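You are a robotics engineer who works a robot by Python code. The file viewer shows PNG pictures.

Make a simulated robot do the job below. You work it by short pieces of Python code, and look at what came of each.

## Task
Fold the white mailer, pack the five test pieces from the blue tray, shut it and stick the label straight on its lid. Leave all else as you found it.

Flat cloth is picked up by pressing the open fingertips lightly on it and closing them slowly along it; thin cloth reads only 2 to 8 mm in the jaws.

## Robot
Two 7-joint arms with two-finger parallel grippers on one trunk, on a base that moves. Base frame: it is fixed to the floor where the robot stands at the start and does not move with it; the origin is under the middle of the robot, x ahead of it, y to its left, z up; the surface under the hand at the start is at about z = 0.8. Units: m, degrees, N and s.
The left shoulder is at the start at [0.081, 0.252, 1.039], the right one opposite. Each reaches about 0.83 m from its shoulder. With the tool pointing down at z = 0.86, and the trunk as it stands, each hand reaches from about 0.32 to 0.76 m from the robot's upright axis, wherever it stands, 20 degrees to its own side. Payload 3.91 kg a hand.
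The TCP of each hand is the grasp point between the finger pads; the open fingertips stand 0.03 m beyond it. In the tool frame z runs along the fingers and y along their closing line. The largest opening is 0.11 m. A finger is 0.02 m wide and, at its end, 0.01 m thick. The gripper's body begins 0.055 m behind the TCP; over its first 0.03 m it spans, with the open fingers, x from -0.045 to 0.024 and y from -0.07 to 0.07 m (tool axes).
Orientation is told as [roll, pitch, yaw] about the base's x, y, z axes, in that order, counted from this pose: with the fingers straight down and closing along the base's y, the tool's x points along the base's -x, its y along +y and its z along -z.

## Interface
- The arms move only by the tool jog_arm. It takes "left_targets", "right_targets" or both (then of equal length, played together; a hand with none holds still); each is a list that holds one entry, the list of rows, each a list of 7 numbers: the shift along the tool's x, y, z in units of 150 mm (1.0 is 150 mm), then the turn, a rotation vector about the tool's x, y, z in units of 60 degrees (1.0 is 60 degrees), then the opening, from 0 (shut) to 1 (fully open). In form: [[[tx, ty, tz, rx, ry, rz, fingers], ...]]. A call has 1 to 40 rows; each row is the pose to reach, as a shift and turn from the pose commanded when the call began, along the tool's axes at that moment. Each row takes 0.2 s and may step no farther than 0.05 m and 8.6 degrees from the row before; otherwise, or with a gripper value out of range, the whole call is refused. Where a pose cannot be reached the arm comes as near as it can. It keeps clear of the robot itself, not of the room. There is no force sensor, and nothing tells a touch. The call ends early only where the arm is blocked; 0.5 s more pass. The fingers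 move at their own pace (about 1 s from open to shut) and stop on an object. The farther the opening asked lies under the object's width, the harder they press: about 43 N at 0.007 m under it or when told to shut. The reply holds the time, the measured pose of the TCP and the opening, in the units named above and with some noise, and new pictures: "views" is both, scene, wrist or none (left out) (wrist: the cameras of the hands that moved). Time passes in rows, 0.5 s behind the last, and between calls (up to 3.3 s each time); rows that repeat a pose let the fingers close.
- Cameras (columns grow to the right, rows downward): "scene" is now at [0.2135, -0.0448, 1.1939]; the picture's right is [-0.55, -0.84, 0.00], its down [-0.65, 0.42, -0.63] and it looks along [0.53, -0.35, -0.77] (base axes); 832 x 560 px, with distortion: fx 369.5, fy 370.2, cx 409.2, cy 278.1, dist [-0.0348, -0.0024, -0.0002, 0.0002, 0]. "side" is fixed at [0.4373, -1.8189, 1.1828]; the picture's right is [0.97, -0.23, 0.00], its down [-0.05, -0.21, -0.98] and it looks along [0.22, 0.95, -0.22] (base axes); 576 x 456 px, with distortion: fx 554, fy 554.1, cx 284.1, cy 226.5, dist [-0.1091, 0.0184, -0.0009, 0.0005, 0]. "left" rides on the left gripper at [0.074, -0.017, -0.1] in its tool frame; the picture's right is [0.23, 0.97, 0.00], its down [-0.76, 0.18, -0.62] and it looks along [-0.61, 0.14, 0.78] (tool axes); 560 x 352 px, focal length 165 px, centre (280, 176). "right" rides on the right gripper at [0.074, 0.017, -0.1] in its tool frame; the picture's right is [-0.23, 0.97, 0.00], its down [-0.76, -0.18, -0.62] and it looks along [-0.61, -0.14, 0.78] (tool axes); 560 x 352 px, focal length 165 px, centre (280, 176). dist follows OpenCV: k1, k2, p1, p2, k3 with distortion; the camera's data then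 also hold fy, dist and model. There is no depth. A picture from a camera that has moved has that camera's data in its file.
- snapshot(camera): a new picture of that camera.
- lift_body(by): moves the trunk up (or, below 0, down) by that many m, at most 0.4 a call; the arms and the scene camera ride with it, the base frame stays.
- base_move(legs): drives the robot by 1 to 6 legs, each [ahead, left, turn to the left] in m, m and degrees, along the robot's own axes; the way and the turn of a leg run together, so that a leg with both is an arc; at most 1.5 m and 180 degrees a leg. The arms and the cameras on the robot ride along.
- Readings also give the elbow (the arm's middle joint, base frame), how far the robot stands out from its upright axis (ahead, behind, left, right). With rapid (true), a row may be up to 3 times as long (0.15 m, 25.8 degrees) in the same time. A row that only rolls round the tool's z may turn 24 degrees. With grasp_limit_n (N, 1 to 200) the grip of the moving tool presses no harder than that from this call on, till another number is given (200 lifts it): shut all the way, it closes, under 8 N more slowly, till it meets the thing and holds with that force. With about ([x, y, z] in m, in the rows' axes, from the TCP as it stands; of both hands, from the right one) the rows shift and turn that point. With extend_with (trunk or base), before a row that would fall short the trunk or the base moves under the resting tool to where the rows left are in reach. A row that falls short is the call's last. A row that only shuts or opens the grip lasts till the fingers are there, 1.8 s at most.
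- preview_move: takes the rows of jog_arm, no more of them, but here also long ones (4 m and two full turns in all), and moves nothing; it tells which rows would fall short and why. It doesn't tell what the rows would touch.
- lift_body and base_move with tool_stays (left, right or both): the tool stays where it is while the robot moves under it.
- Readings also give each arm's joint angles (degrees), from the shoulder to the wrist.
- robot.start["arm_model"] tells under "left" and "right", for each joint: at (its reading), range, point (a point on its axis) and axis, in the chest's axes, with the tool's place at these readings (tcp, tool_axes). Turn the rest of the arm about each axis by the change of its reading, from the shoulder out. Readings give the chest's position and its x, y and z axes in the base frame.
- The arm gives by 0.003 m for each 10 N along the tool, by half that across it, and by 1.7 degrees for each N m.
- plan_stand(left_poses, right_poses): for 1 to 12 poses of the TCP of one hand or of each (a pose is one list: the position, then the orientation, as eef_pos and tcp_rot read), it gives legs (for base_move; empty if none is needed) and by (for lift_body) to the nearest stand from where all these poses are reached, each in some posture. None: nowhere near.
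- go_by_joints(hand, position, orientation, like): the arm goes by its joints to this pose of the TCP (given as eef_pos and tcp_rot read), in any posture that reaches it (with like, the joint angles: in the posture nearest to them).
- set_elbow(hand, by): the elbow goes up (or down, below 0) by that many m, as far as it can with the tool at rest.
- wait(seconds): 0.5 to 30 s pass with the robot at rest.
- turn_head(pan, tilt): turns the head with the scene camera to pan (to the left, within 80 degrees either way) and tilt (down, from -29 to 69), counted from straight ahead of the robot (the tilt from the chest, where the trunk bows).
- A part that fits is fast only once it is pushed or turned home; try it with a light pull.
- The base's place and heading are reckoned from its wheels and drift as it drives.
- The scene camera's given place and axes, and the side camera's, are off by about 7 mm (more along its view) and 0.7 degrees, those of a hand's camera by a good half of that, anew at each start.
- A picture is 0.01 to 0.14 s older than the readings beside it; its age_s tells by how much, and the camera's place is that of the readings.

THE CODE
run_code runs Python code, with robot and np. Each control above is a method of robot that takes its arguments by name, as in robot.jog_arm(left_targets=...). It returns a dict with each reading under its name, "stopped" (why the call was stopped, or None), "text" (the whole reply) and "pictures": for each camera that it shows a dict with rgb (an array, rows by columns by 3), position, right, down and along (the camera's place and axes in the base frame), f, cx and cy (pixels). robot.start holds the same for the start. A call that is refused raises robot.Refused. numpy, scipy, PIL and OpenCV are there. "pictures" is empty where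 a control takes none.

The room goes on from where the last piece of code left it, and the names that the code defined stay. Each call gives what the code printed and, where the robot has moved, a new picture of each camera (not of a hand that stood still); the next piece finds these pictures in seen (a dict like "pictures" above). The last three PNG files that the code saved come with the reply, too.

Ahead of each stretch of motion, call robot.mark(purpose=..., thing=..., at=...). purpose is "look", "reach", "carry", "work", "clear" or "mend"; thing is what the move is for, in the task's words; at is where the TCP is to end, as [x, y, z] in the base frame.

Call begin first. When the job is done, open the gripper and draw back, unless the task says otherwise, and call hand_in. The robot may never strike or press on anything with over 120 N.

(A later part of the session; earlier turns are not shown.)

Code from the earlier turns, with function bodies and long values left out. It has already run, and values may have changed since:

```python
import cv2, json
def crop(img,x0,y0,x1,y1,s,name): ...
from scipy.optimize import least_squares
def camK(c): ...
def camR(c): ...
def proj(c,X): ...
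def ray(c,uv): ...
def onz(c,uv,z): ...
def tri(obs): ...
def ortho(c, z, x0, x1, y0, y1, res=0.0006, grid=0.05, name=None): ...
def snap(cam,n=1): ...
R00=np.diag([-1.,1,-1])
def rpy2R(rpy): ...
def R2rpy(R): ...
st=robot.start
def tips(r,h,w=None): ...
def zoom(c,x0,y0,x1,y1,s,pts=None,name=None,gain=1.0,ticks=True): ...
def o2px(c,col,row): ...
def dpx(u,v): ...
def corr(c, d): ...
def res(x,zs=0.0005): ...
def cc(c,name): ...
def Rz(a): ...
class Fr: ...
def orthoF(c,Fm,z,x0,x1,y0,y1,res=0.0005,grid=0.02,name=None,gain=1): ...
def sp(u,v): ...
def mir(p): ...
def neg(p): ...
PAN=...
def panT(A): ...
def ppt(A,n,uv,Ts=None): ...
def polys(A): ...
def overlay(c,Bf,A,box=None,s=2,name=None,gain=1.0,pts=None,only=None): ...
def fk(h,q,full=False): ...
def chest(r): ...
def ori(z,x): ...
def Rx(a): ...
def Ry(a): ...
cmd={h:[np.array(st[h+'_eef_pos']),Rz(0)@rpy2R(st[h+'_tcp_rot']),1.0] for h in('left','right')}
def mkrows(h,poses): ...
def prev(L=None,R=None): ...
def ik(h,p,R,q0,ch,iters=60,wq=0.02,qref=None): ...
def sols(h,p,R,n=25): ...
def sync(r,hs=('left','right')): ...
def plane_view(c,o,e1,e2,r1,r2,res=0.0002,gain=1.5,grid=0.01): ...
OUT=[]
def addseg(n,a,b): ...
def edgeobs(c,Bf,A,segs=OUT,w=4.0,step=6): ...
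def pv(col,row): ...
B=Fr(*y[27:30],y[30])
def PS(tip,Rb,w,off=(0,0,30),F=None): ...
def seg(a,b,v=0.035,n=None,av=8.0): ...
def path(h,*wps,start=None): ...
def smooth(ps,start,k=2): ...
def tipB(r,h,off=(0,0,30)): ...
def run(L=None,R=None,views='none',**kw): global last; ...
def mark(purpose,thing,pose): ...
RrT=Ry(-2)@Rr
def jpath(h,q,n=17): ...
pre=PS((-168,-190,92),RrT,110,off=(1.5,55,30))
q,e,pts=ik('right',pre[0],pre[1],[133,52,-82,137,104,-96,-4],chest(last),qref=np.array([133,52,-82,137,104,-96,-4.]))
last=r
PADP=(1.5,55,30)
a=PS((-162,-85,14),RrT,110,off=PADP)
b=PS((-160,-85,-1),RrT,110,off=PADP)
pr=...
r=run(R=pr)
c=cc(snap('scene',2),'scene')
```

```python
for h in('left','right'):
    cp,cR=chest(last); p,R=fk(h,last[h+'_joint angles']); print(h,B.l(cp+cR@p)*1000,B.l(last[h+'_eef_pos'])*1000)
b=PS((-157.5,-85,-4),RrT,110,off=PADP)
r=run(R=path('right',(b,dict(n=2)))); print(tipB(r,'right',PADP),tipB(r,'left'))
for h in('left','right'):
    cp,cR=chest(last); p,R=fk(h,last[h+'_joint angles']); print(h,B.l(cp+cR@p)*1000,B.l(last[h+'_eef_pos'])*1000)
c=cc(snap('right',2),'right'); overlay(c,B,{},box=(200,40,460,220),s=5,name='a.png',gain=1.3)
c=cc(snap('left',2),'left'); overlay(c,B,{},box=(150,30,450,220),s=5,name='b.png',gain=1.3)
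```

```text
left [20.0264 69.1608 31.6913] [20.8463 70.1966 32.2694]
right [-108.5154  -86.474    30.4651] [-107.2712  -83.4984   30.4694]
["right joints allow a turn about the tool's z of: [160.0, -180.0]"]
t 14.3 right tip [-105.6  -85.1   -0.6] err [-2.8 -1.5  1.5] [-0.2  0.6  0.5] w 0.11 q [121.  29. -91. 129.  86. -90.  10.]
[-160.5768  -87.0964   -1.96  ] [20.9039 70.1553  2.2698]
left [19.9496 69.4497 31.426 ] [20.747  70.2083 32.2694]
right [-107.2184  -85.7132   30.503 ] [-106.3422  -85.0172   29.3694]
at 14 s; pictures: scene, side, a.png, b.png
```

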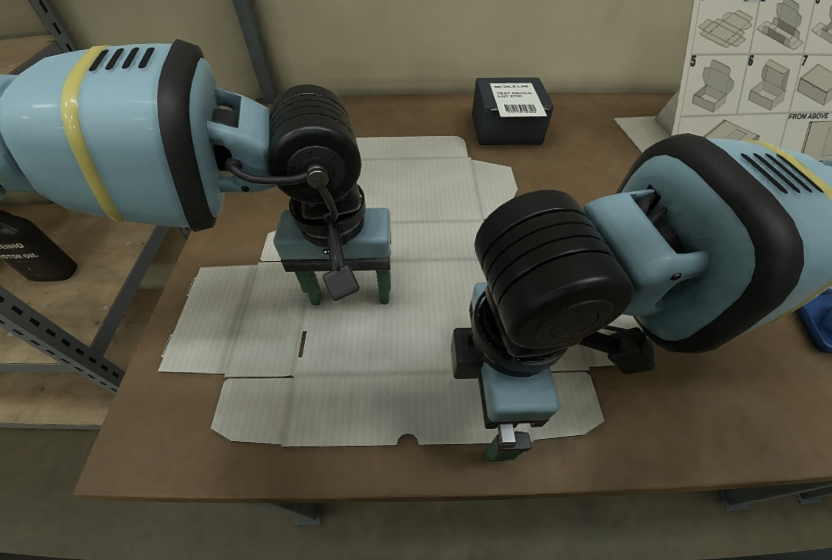

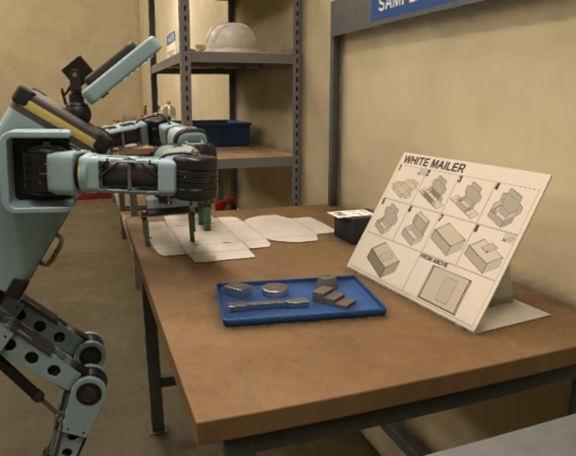

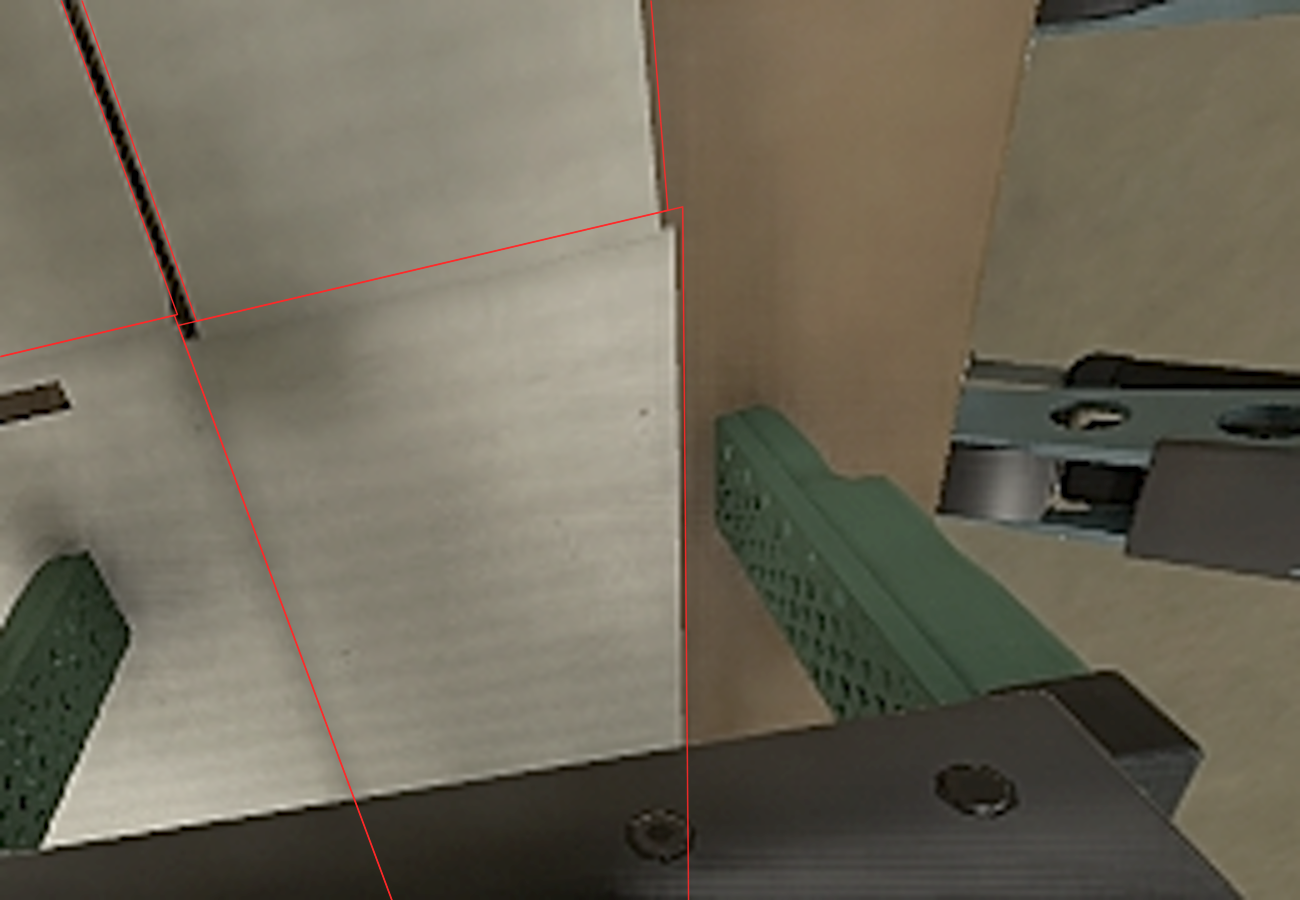

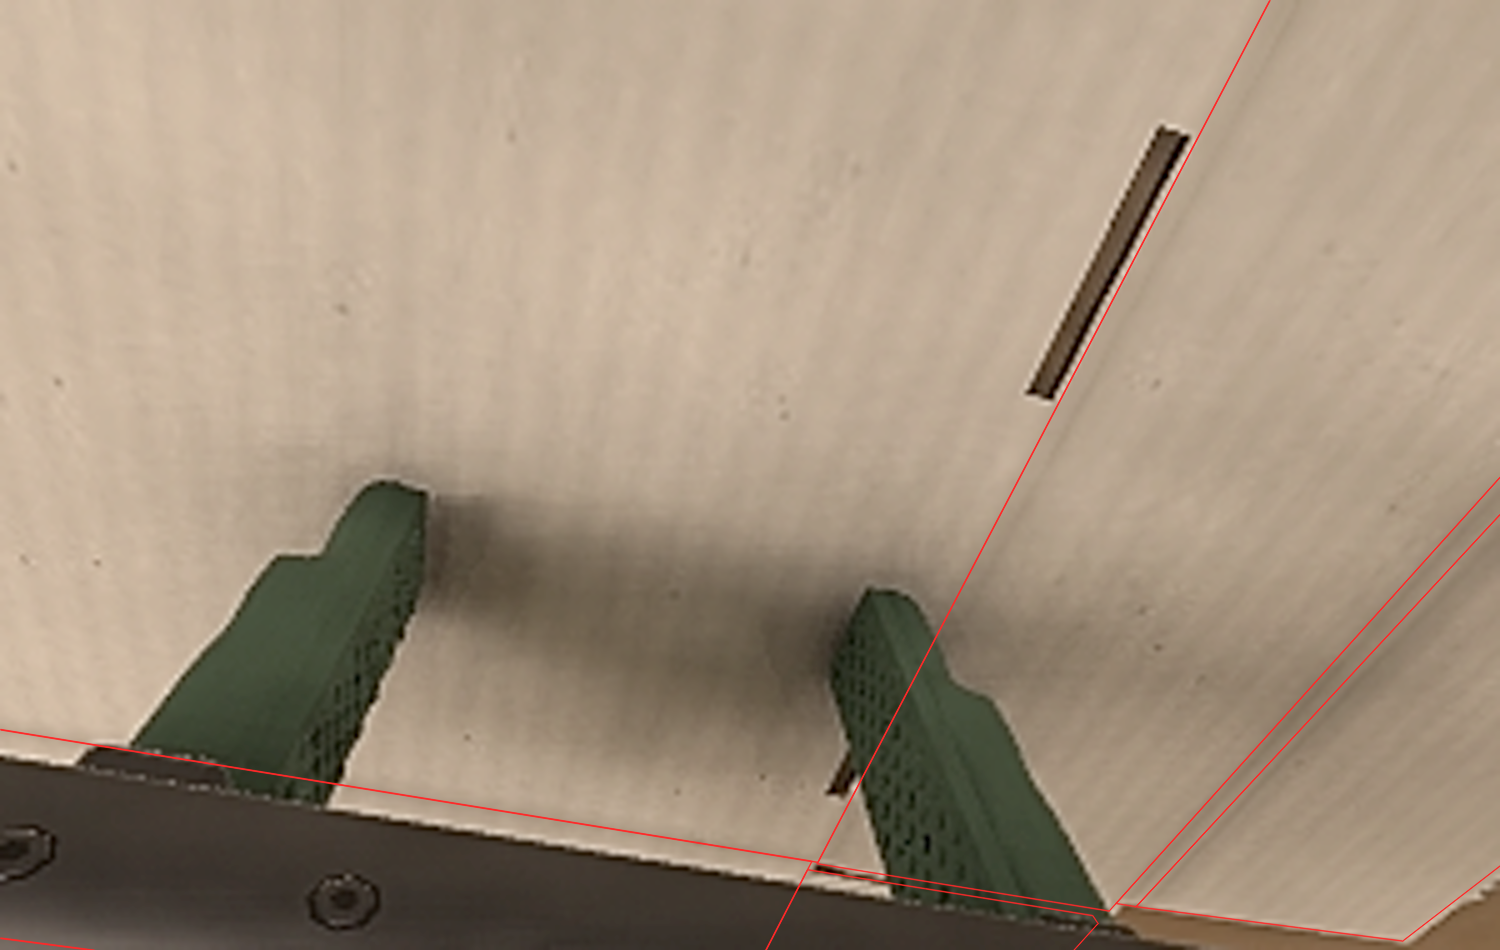

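```python
def fw(th,r=74.5,pre=3.5,dz=-1.5,v=-85,w=110):
    t=np.radians(th); return PS((-81.5-r*np.cos(t)+pre*np.cos(t),v,r*np.sin(t)+dz),RrT,w,off=(1.5,w/2,30))
p0=[PS((-156.5,-85,-1.5),RrT,110,off=PADP),PS((-154.5,-85,-1.5),RrT,110,off=PADP),fw(0),fw(0)]
mark('work','white mailer front wall',fw(115,58))
r=run(R=p0+[fw(t) for t in(1.5,4,8,13,19,25)]); print(tipB(r,'right',PADP),tipB(r,'left'))
```

```text
["right joints allow a turn about the tool's z of: [160.0, -180.0]"]
t 16.9 right tip [-91.1 -84.4  31.5] err [-0.2 -0.9 -0.4] [ 0.  -0.1  0.2] w 0.11 q [124.  29. -87. 127.  90. -92.   8.]
[-146.0277  -86.0518   29.4741] [21.278  69.9626  2.2698]
at 17 s; pictures: scene, right, side
```

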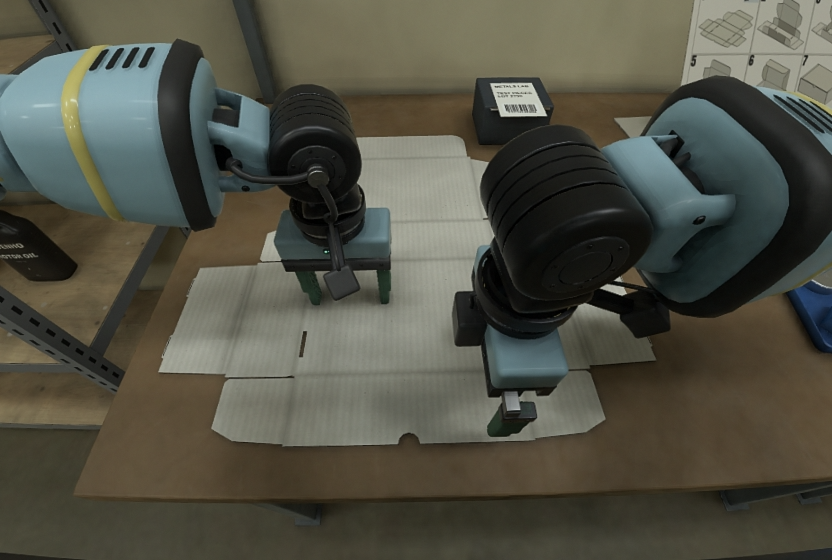

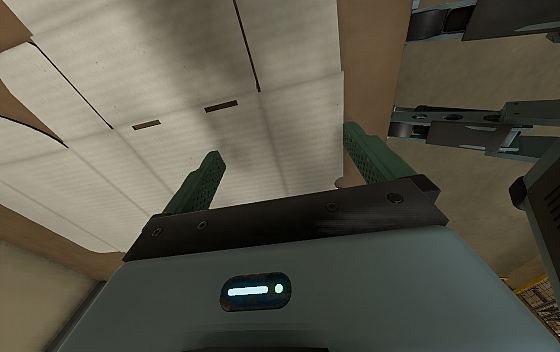

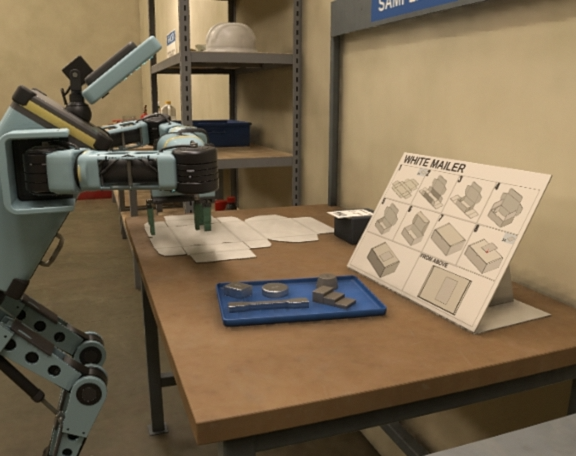

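```python
def fitB(cams,Bf,A={},segs=OUT,fz=False,it=3,verbose=True):
    y=np.array([*Bf.o[:2],Bf.a,Bf.o[2]])
    for k in range(it):
        F_=Fr(*y); Ts=panT(A); EP=[]
        for c in cams:
            eo=edgeobs(c,F_,A,segs)
            if eo: EP.append((c,np.array([ppt(A,o[0],o[1],Ts)[0] for o in eo]),np.array([o[2] for o in eo]),np.array([o[3] for o in eo])))
        f=lambda z: np.concatenate([((proj(c,Fr(*z).w(X))-U)*M).sum(1) for c,X,U,M in EP]+[[(z[3]-Bf.o[2])*(10 if fz else 1e5)]])
        s=least_squares(f,y,loss='soft_l1',f_scale=0.5,x_scale=[1e-3,1e-3,.2,1e-3]); y=s.x
    if verbose: print('n',[len(e[1]) for e in EP],'rms',np.sqrt(np.mean(s.fun**2)).round(2),'shift',(Bf.l([y[0],y[1],y[3]])*1000).round(1),'turn',round(y[2]-Bf.a,2))
    return Fr(*y)
cs=cc(snap('scene',3),'scene'); cr=cc(snap('right',3),'right'); cl=cc(snap('left',3),'left')
Bn=fitB([cs],B); fitB([cr],B,fz=True); fitB([cl],B,fz=True); fitB([cs],B,fz=True)
overlay(cs,B,{},box=(140,120,700,480),s=3,name='a.png')
zoom(cl,150,30,450,220,5,name='b.png',gain=1.3);
```

```text
n [111] rms 0.25 shift [ 0.9 -0.5  0. ] turn 0.29
n [48] rms 0.41 shift [-0.2 -2.3 -0.5] turn 0.9
n [32] rms 0.19 shift [0.5 2.2 0.8] turn 0.38
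n [111] rms 0.23 shift [ 0.9 -0.7  0.3] turn 0.3
at 17 s; pictures: a.png, b.png
```

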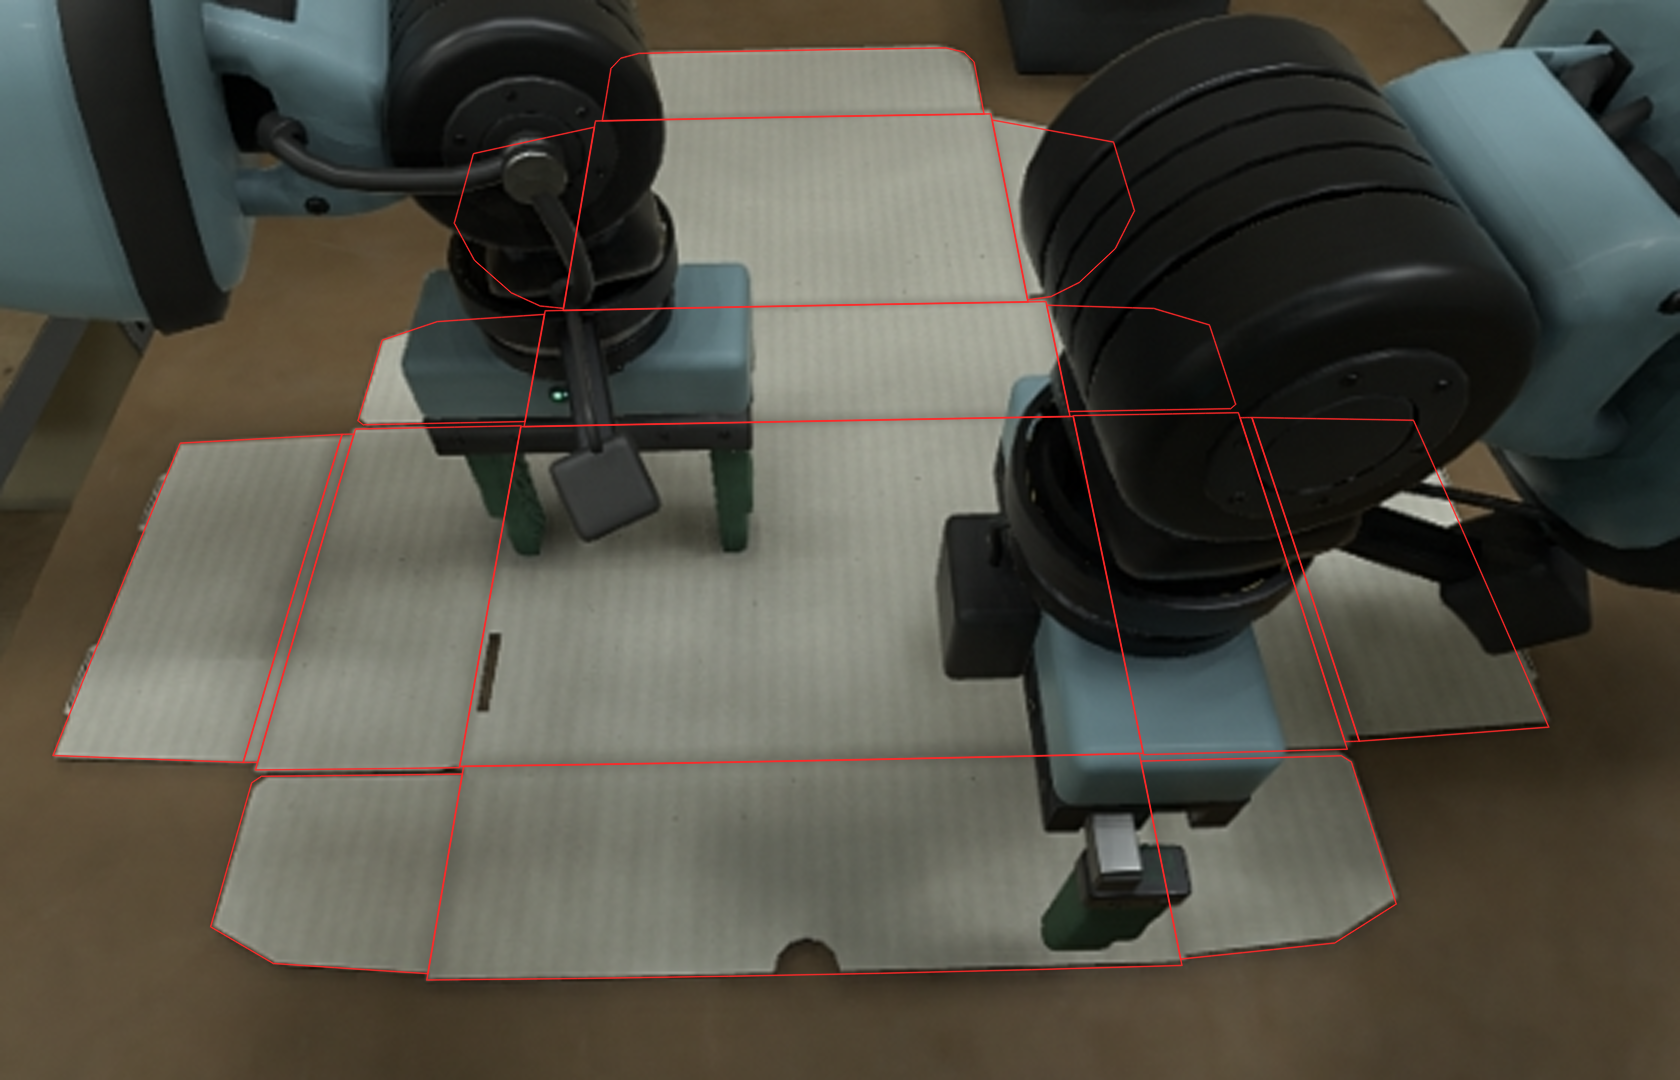

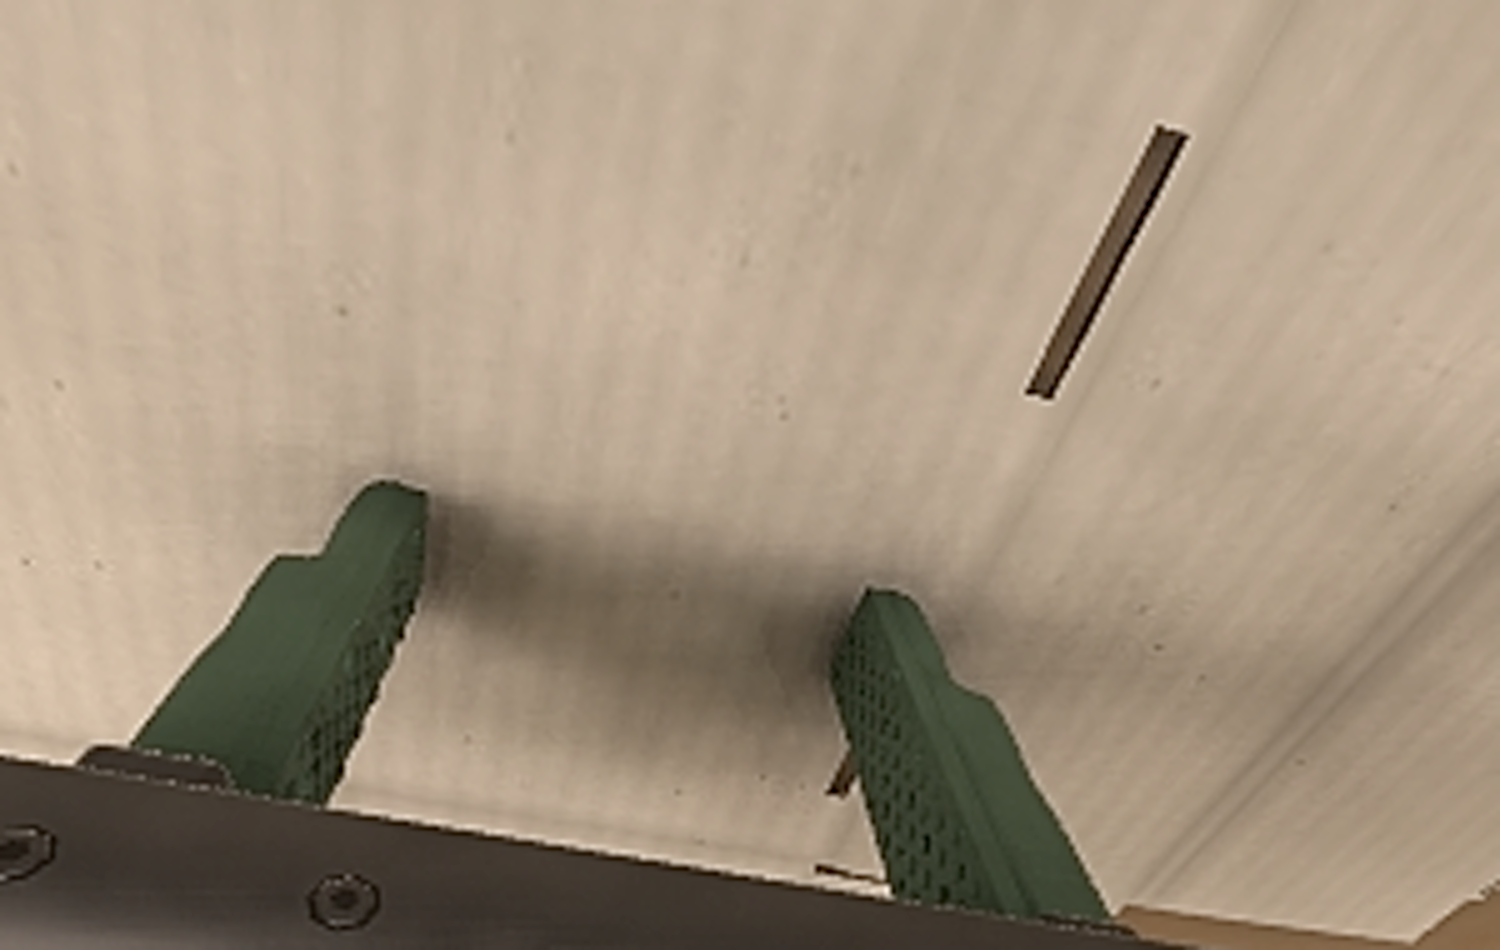

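```python
TB=Fr(*B.o[:2],B.a,B.o[2])
print('table edge',TB.l(onz(cs,[(80,495),(300,498),(560,496),(800,489)],0.8))*1000)
a=PS((20,70,-0.5),R00,75); b=PS((-130,70,-0.5),R00,75)
pl=[a]+[PS((20-150*(0.5-0.5*np.cos(np.pi*t)),70,-0.5),R00,75) for t in np.linspace(0,1,11)[1:]]
pr=path('right',(PS((-170,-150,45),RrT,60,off=(1.5,30,30)),dict(n=8)))
print(prev(L=pl,R=pr+[pr[-1]]*(len(pl)-len(pr))))
```

```text
table edge [[-200.9427  313.6977   -1.6306]
 [-201.3334  100.3524   -1.6306]
 [-204.4274 -140.1173   -1.6306]
 [-210.9564 -375.2665   -1.6306]]
every row is in reach
at 17 s; pictures: scene, side
```

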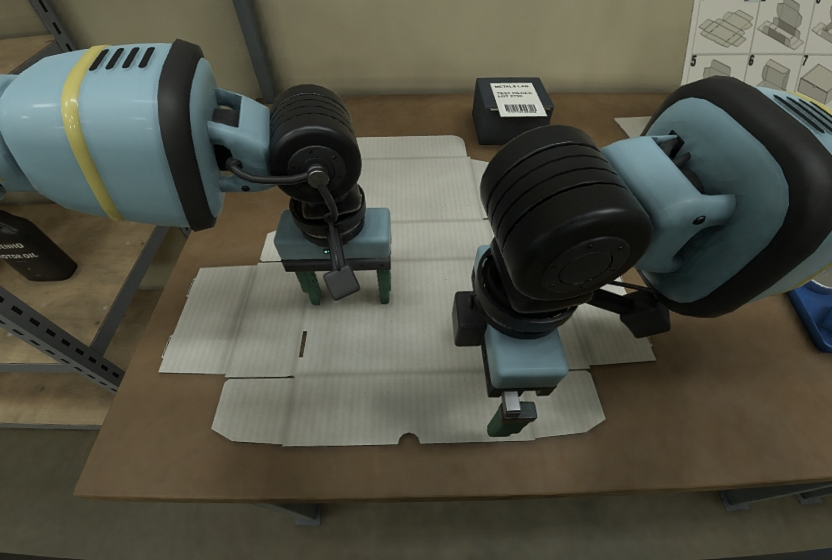

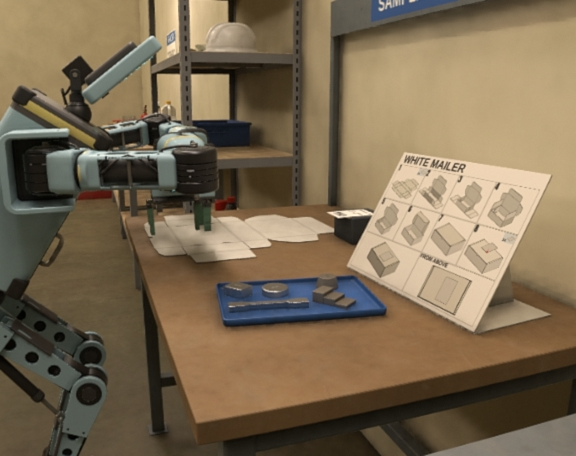

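```python
print(prev(L=pl))
mark('carry','white mailer',b); r=run(L=pl)
Bg=Fr(*Bn.w((-0.15,0,0))[:2],Bn.a,Bn.o[2])
cs=cc(snap('scene',2),'scene'); overlay(cs,Bg,{},s=2,name='a.png')
```

```text
every row is in reach
["left joints allow a turn about the tool's z of: [90.0, -250.0]"]
t 19.6 left tip [-128.5   69.4    2.9] err [ 1.3 -0.6  3.4] [-0.1 -0.3 -0.3] w 0.0755 q [ 135.   26. -105.  132.  -89.   76.  -74.]
at 20 s; pictures: scene, left, side, a.png
```

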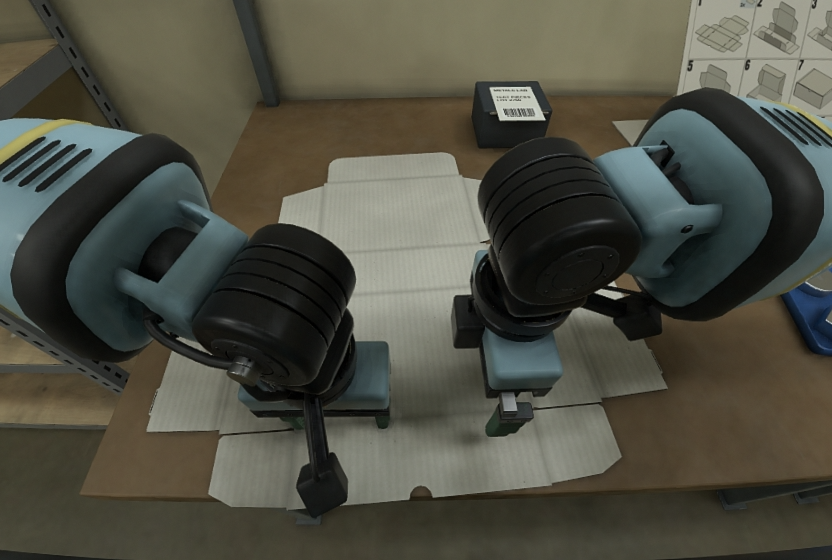

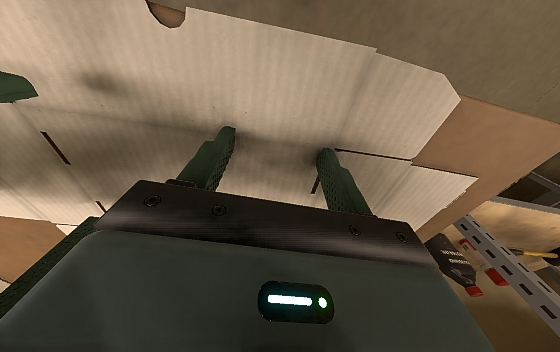

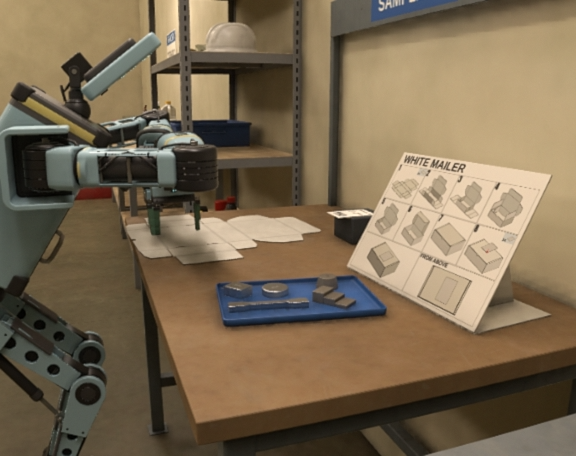

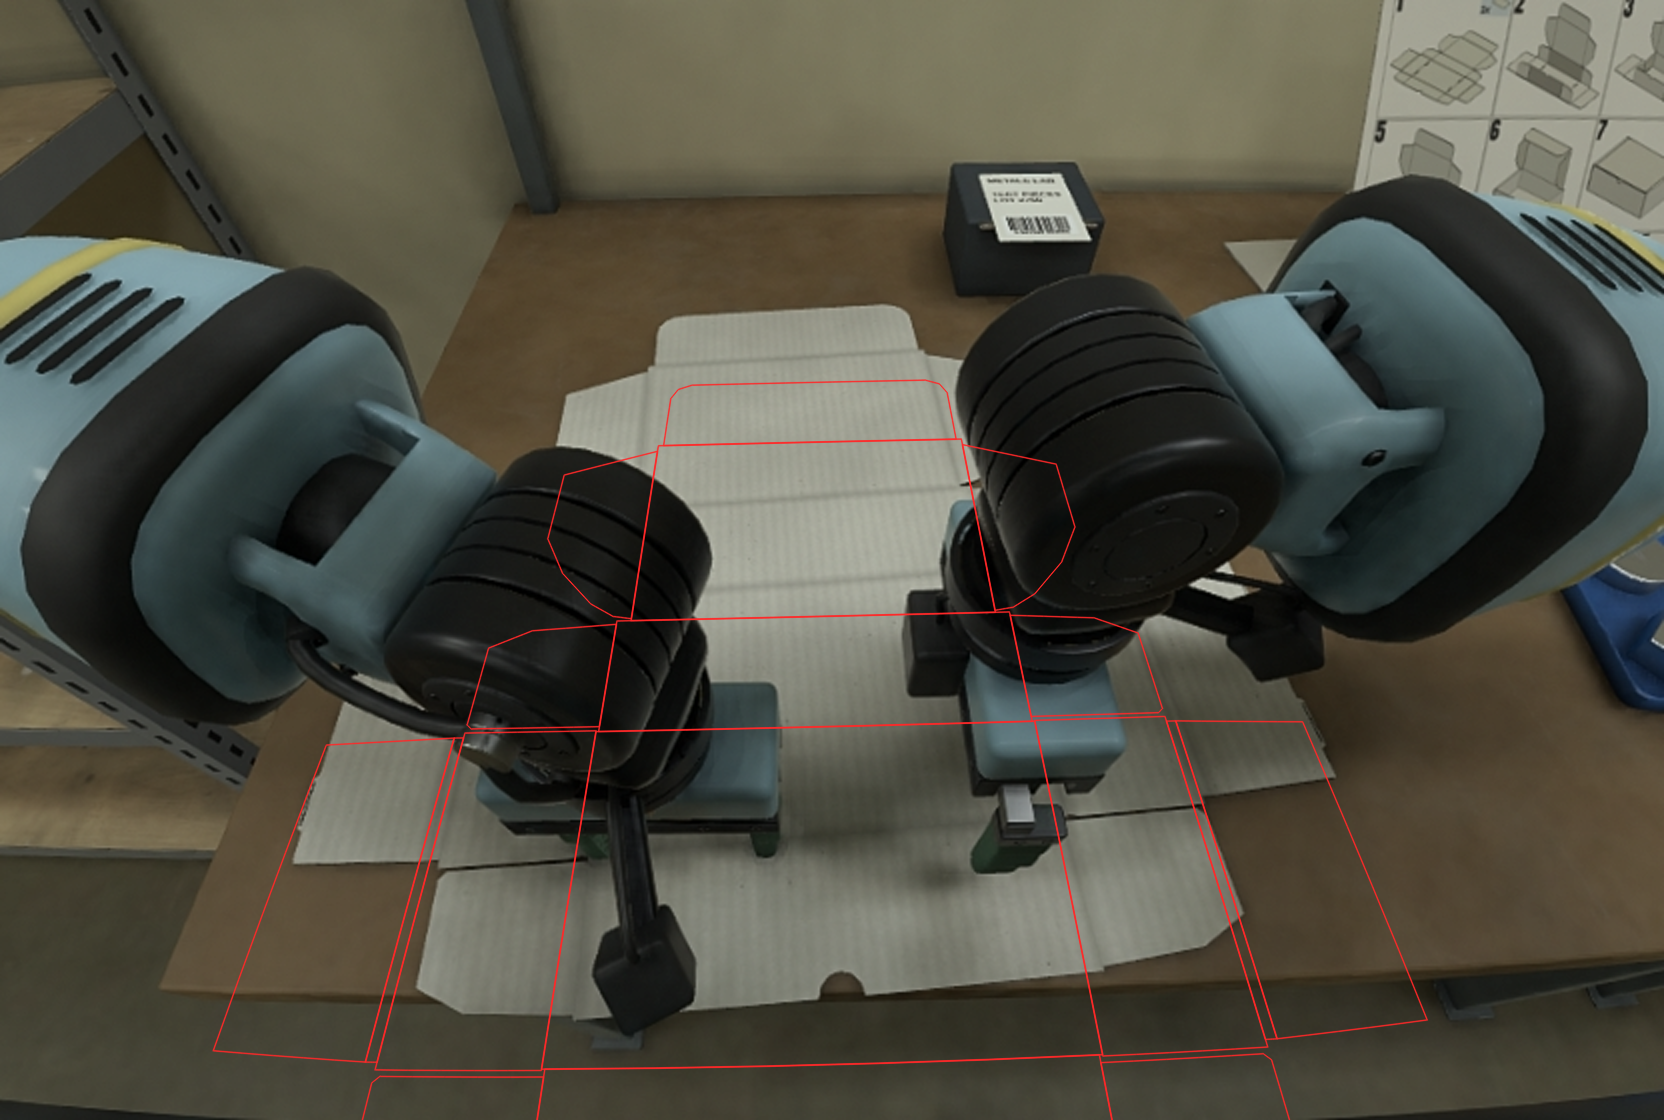

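```python
def fitpts(obs,Bf,A=None,free=(),pose=True,verbose=True):
    """obs: (camera, panel, flat uv mm, pixel)"""
    A=dict(A or {})
    def unpack(z):
        A2=dict(A); A2.update(zip(free,z[3:])); return (Fr(z[0],z[1],z[2],Bf.o[2]) if pose else Bf),A2
    def f(z):
        F_,A2=unpack(z); Ts=panT(A2)
        return np.concatenate([proj(c,F_.w(ppt(A2,n,uv,Ts)))[0]-px for c,n,uv,px in obs]+[(z[:3]-[*Bf.o[:2],Bf.a])*[10,10,.02]])
    s=least_squares(f,np.r_[Bf.o[:2],Bf.a,[A.get(k,0) for k in free]],loss='soft_l1',x_scale=[1e-3,1e-3,.2]+[1]*len(free)); F_,A2=unpack(s.x)
    if verbose: print('res',s.fun[:-3].round(1),'shift',(Bf.l(F_.o)*1000).round(1),'turn',round(F_.a-Bf.a,2),{k:round(A2[k],1) for k in free})
    return F_,A2
Bg,_=fitpts([(cs,'iL',(-75.7,283),(146.5,431.5)),(cs,'iR',(-75.7,-283),(667,388)),(cs,'front',(-156,-125),(552,485))],Bg)
B=fitB([cs],Bg); print(TB.l(B.o),B.a-TB.a)
for v in(-120,0,100,120): print(v,TB.l(B.w((-0.156,v/1000,0)))*1000)
up=(cmd['left'][0]+[0,0,0.05],cmd['left'][1],0.5)
mark('clear','white mailer',up); run(L=path('left',(up,dict(n=2))))
robot.mark(purpose='reach',thing='white mailer front wall',at=B.w((-0.17,0.1,0.01)).round(3).tolist())
def base(legs,**kw):
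    global last
    p0=np.array(last['robot x, y, heading']); last=r=robot.base_move(legs=legs,**kw); p1=np.array(r['robot x, y, heading'])
    print(r['stopped'],p1,[l for l in r['text'].split('\n') if l.split(':')[0] not in st]); return r
r=base([[-0.14,-0.01,0]]); sync(r)
cs=cc(snap('scene',3),'scene'); Bo=B; B=fitB([cs],B); overlay(cs,B,{},s=2,name='a.png')
```

```text
res [-0.4  0.1  0.7  0.2 -0.2 -0.5] shift [101.2  -1.7   0. ] turn 3.34 {}
n [103] rms 0.3 shift [-0.1  0.7  0. ] turn -0.02
[-0.048  -0.0018  0.    ] 3.6104300838569365
-120 [-196.1083 -131.3513    0.0005]
0 [-203.665   -11.5895    0.0005]
100 [-209.9622   88.212     0.0005]
120 [-211.2216  108.1723    0.0005]
["left joints allow a turn about the tool's z of: [90.0, -260.0]"]
t 20.5 left tip [-74.6  76.1  48.9] err [ 2.6 -0.7 -0.6] [-0.1 -0.3 -0.3] w 0.0551 q [139.  27. -99. 132. -81.  79. -76.]
None [-0.0433 -0.3197  6.    ] []
n [59] rms 0.2 shift [-1.5  1.  -0. ] turn 0.05
at 22 s; pictures: scene, right, left, side, a.png
```

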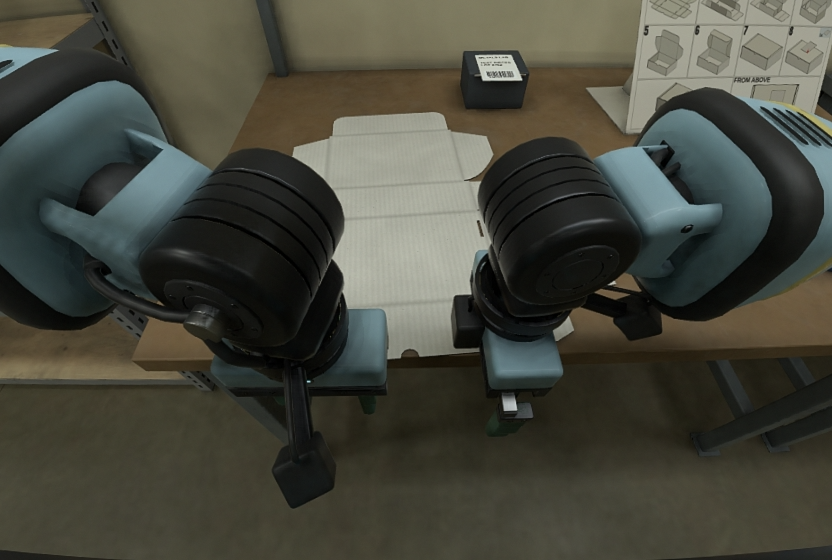

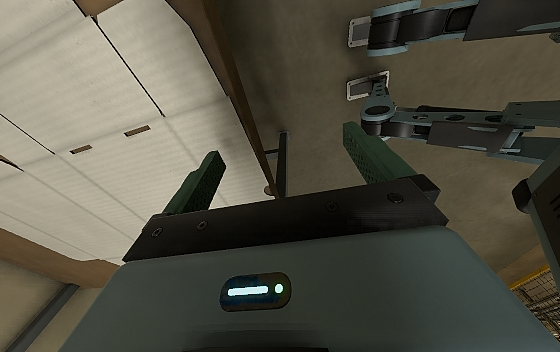

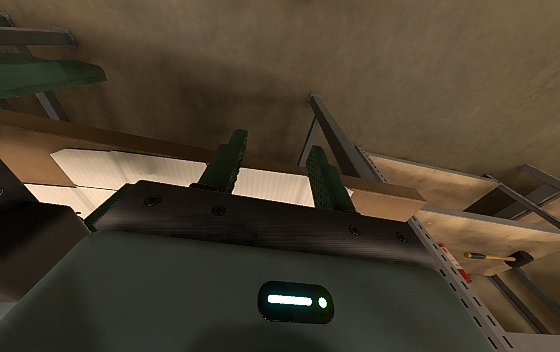

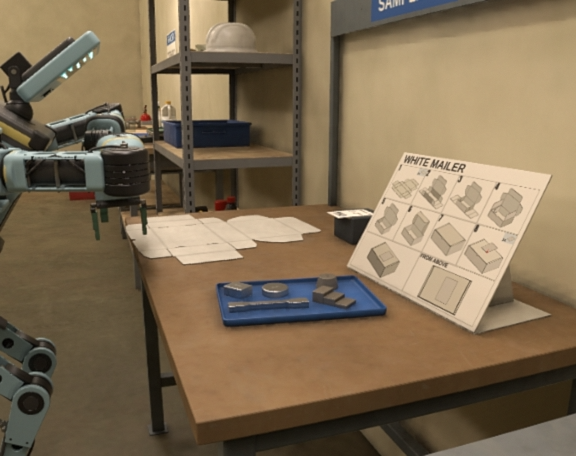

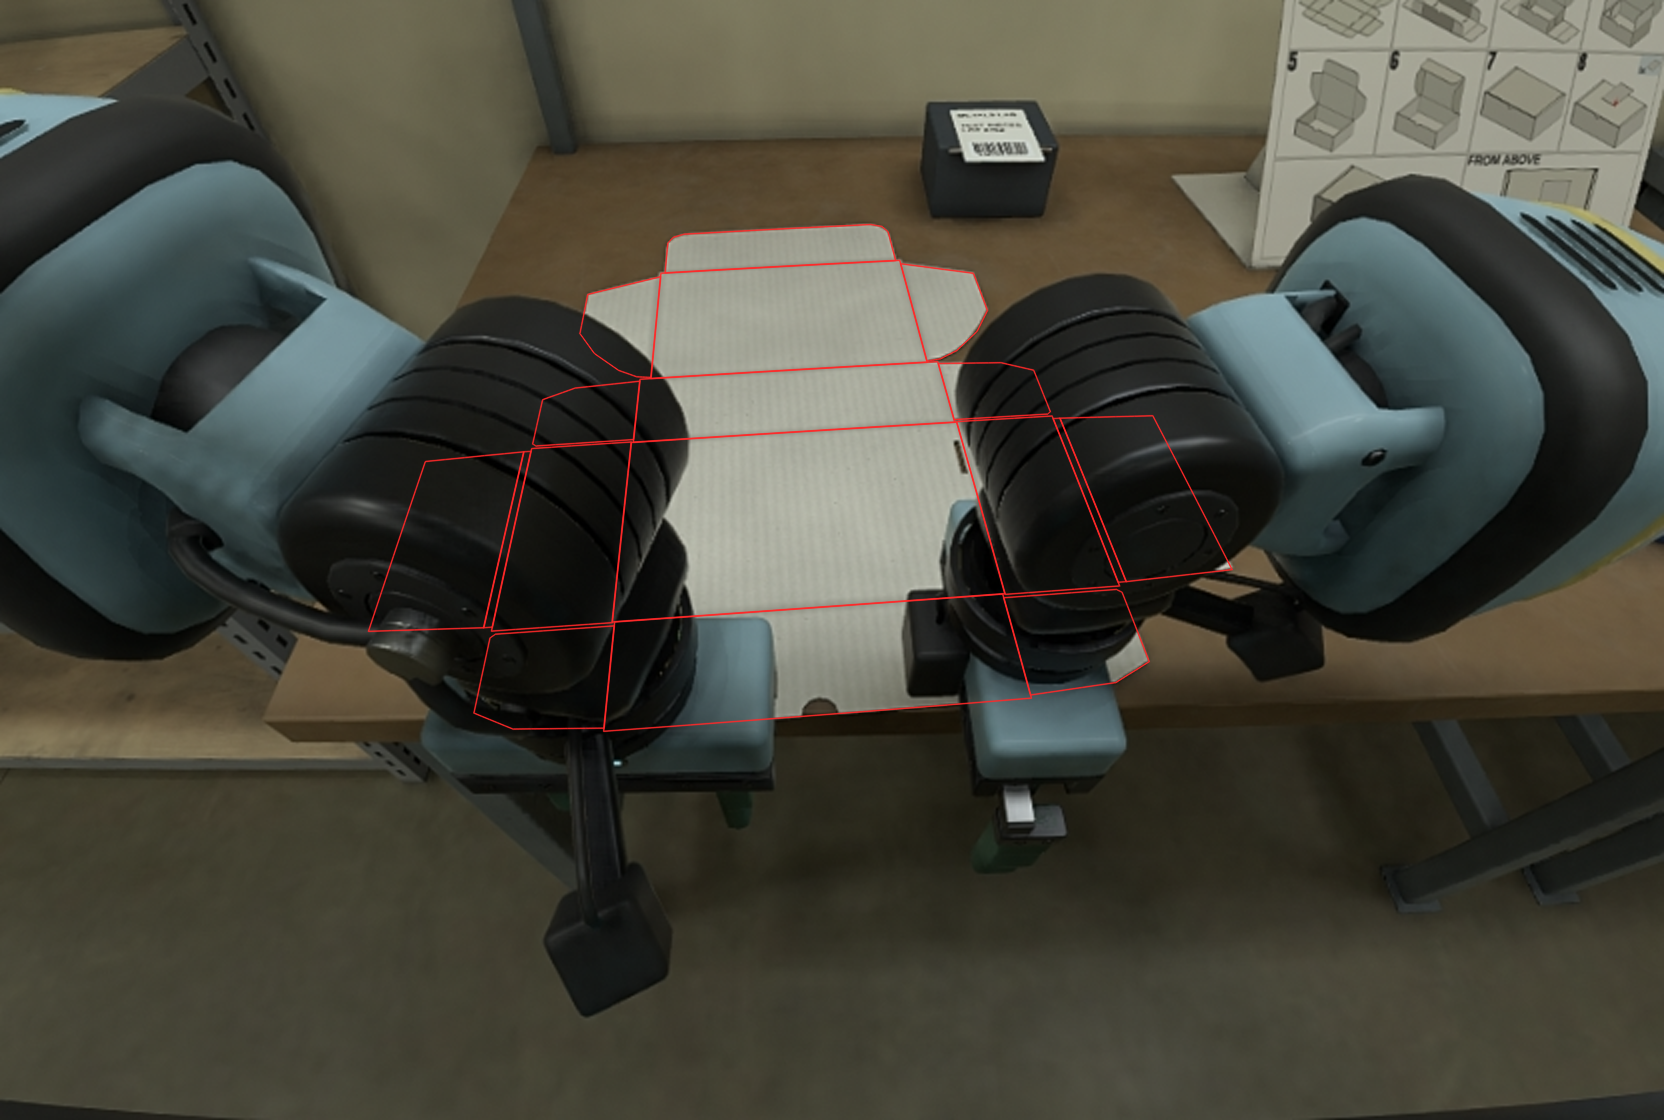

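```python
from matplotlib.path import Path as MPath
```

```text
Traceback (most recent call last):
  File "code24", line 2, in <module>
    from matplotlib.path import Path as MPath
ModuleNotFoundError: No module named 'matplotlib'
at 22 s; pictures: none, as the robot has not moved
```

```python
PP={}
for n,(_,_,_,poly) in PAN.items():
    p=np.array(poly,np.float32); lo,hi=p.min(0),p.max(0)
    g=[(a,b) for a in np.arange(lo[0],hi[0],5) for b in np.arange(lo[1],hi[1],5) if cv2.pointPolygonTest(p,(float(a),float(b)),False)>0]
    e=np.concatenate([np.linspace(p[i],p[(i+1)%len(p)],int(np.linalg.norm(p[i]-p[(i+1)%len(p)])/2)+2) for i in range(len(p))])
    PP[n]=np.r_[np.array(g).reshape(-1,2),e]
def hboxes(h,w):
    cy=-17 if h=='left' else 17; b={}
    for s_,k in((1,'+'),(-1,'-')):
        f=lambda a,c: tuple(sorted((s_*(w/2+a),s_*(w/2+c))))
        b['tip'+k]=((-8.5,11.5),f(0,10),(2,30)); b['fin'+k]=((-8.5,11.5),f(0,14),(-42,2)); b['knu'+k]=((-13,14),f(0,15),(-56,-40))
    b['body']=((-24,24),(-61,61),(-106,-53)); b['block']=((-45,-24),(-30,30),(-102,-64)); b['flange']=((-32,32),(-32,32),(-145,-105))
    b['cam']=((58,100),(cy-22,cy+22),(-135,-90)); b['arm']=((30,60),(cy-14,cy+14),(-135,-112)); b['wrist']=((-45,45),(-45,45),(-228,-145))
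    return {k:np.array(v,float) for k,v in b.items()}
def sdf(X,bx):
    d=np.abs(X-bx.mean(1))-(bx[:,1]-bx[:,0])/2
    return np.linalg.norm(np.maximum(d,0),axis=1)+np.minimum(d.max(1),0)
def clear(h,pose,A,F=None,lim=8,skip=()):
    F=F or B; p,R,o=pose; Ts=panT(A); out={}; hb=hboxes(h,o*110)
    for n in PAN:
        if n in skip: continue
        X=((F.w(ppt(A,n,PP[n],Ts))-p)@R)*1000
        for k,bx in hb.items():
            d=sdf(X,bx).min()
            if d<lim: out[n+'/'+k]=round(float(d),1)
    for k,bx in hb.items():
        C=np.array([[a,b,c] for a in bx[0] for b in bx[1] for c in bx[2]])/1000@R.T+p
        on=TB.l(C)[:,0]>-0.205
        if on.any() and (C[on,2].min()-0.8)*1000<lim: out['table/'+k]=round(float(C[on,2].min()-0.8)*1000,1)
    return out
def hpts(h,pose):
    p,R,o=pose; o_=[]
    for k,bx in hboxes(h,o*110).items():
        g=np.stack(np.meshgrid(*[np.linspace(a,b,max(2,int((b-a)/10)+1)) for a,b in bx]),-1).reshape(-1,3); o_.append(g)
    return np.concatenate(o_)/1000@R.T+p
def hh(pl,pr):
    X=(hpts('left',pl)-pr[0])@pr[1]*1000
    return round(float(min(sdf(X,bx).min() for bx in hboxes('right',pr[2]*110).values())),1)
cl=cc(snap('left',3),'left')
print('table edge in B',B.l(onz(cs,[(150,361),(430,354),(660,345)],0.8))*1000)
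TL=38; RlT=Ry(-TL)@R00; LEAD=(-8.5,0,30)
def fwall(th,s=None,r=58,v=110):
    t=np.radians(th)
    if s is not None: u=-81.5-74.5*np.cos(t)+s*np.sin(np.radians(TL)); z=74.5*np.sin(t)-1.5-s*np.cos(np.radians(TL))
    else: u=-81.5-r*np.cos(t)-1.5*np.sin(t); z=r*np.sin(t)-1.5*np.cos(t)
    return PS((u,v,z+1.5),RlT,0,off=LEAD)
holdR=PS((15,-30,-6),R00,75)
a=PS((15,-30,12),R00,75)
pr=smooth(path('right',PS((-30,-45,45),R00,80),(a,dict(v=0.02))),tuple(cmd['right']),1)+path('right',(holdR,dict(n=3)),start=a)
e0=PS((-176,110,-4),RlT,0,off=LEAD)
pl=path('left',(e0,dict(n=len(pr)-2)))+[PS((-164,110,-7),RlT,0,off=LEAD),PS((-157,110,-7),RlT,0,off=LEAD)]
fold=[fwall(0,8),fwall(3,9),fwall(8,12),fwall(15,15),fwall(25,18),fwall(37,18),fwall(50,17)]+[fwall(t) for t in(62,75,88,100,110,118,122)]
print(len(pl),len(pr)); print(prev(L=pl+fold,R=pr+[pr[-1]]*len(fold)))
print([hh(a_,b_) for a_,b_ in zip(pl,pr)],hh(fold[-1],holdR))
print(clear('left',fold[0],{}),clear('left',fold[-1],{'front':122}),clear('right',holdR,{'front':122}))
```

```text
table edge in B [[-136.432   307.2079   -1.6311]
 [-153.4377  -24.2815   -1.6311]
 [-166.715  -301.0044   -1.6311]]
17 17
left hand would fall short: row 10, 11, 12, 13, 14, 15, 16, 17, 18, 19, 20, 21 (row 10: joint 4 at its end (1 is at the shoulder); short by 0.005 m and 3.0 degrees; another posture of the arm reaches the last pose; with extend_with the robot looks for a place from which the rows are in reach)
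[42.7, 46.0, 43.1, 48.5, 60.1, 71.5, 82.3, 98.1, 99.1, 104.2, 114.8, 122.1, 130.6, 141.0, 143.5, 132.9, 125.9] 40.4
{'front/tip+': -0.0, 'front/tip-': -0.0, 'eFL/tip+': 5.2} {'front/tip+': 2.3, 'front/tip-': 2.3, 'eFL/tip+': 5.5} {'base/tip+': -4.0, 'base/tip-': -4.0, 'table/tip+': -4.4, 'table/tip-': -4.4}
at 22 s; pictures: scene, side
```

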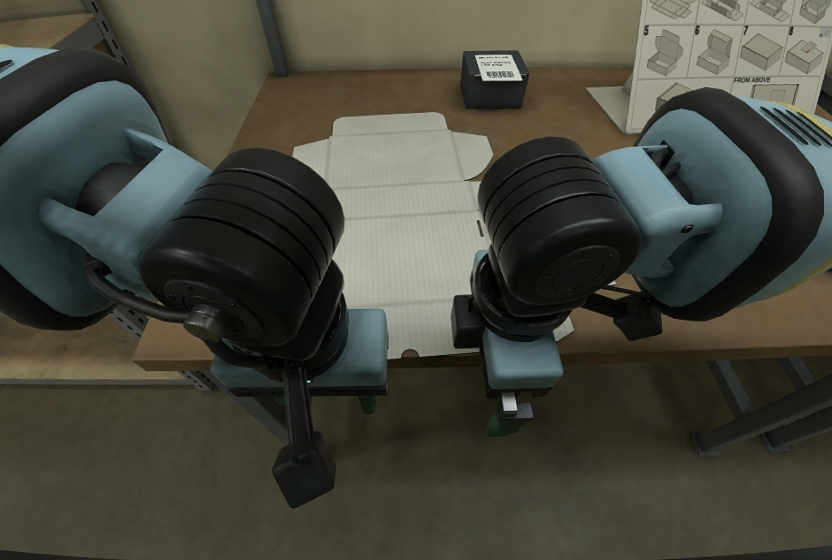

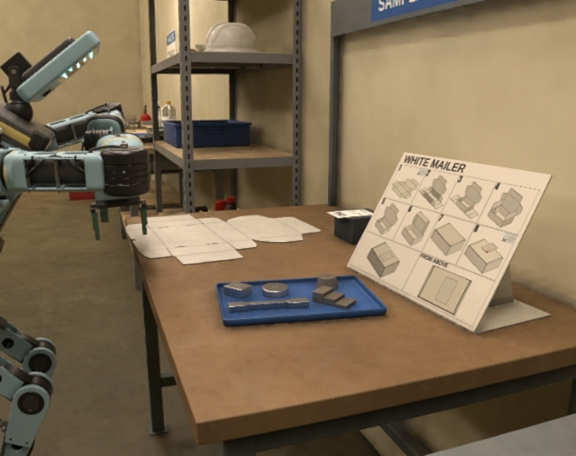

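```python
for TL,v in((33,110),(30,110),(33,100),(27,110)):
    RlT=Ry(-TL)@R00
    e0=PS((-168,v,-2),RlT,0,off=LEAD)
    pl=path('left',(e0,dict(n=len(pr)-2)))+[PS((-161,v,-8),RlT,0,off=LEAD),PS((-156,v,-9),RlT,0,off=LEAD)]
    fold=[fwall(0,10,v=v),fwall(3,11,v=v),fwall(8,14,v=v),fwall(15,17,v=v),fwall(25,20,v=v),fwall(37,20,v=v),fwall(50,19,v=v)]+[fwall(t,v=v) for t in(62,75,88,100,110,118,122)]
    print(TL,v,prev(L=pl+fold,R=pr+[pr[-1]]*len(fold)))
```

```text
33 110 left hand would fall short: row 13, 14, 15, 16 (row 13: joint 4 at its end (1 is at the shoulder); short by 0.006 m and 3.0 degrees; another posture of the arm reaches the last pose; with extend_with the robot looks for a place from which the rows are in reach)
30 110 left hand would fall short: row 14, 15 (row 14: joint 4 at its end (1 is at the shoulder); short by 0.004 m and 2.0 degrees; another posture of the arm reaches the last pose; with extend_with the robot looks for a place from which the rows are in reach)
33 100 left hand would fall short: row 15 (row 15: joint 4 at its end (1 is at the shoulder); short by 0.005 m and 2.0 degrees; another posture of the arm reaches the last pose; with extend_with the robot looks for a place from which the rows are in reach)
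27 110 every row is in reach
at 22 s; pictures: scene, side
```

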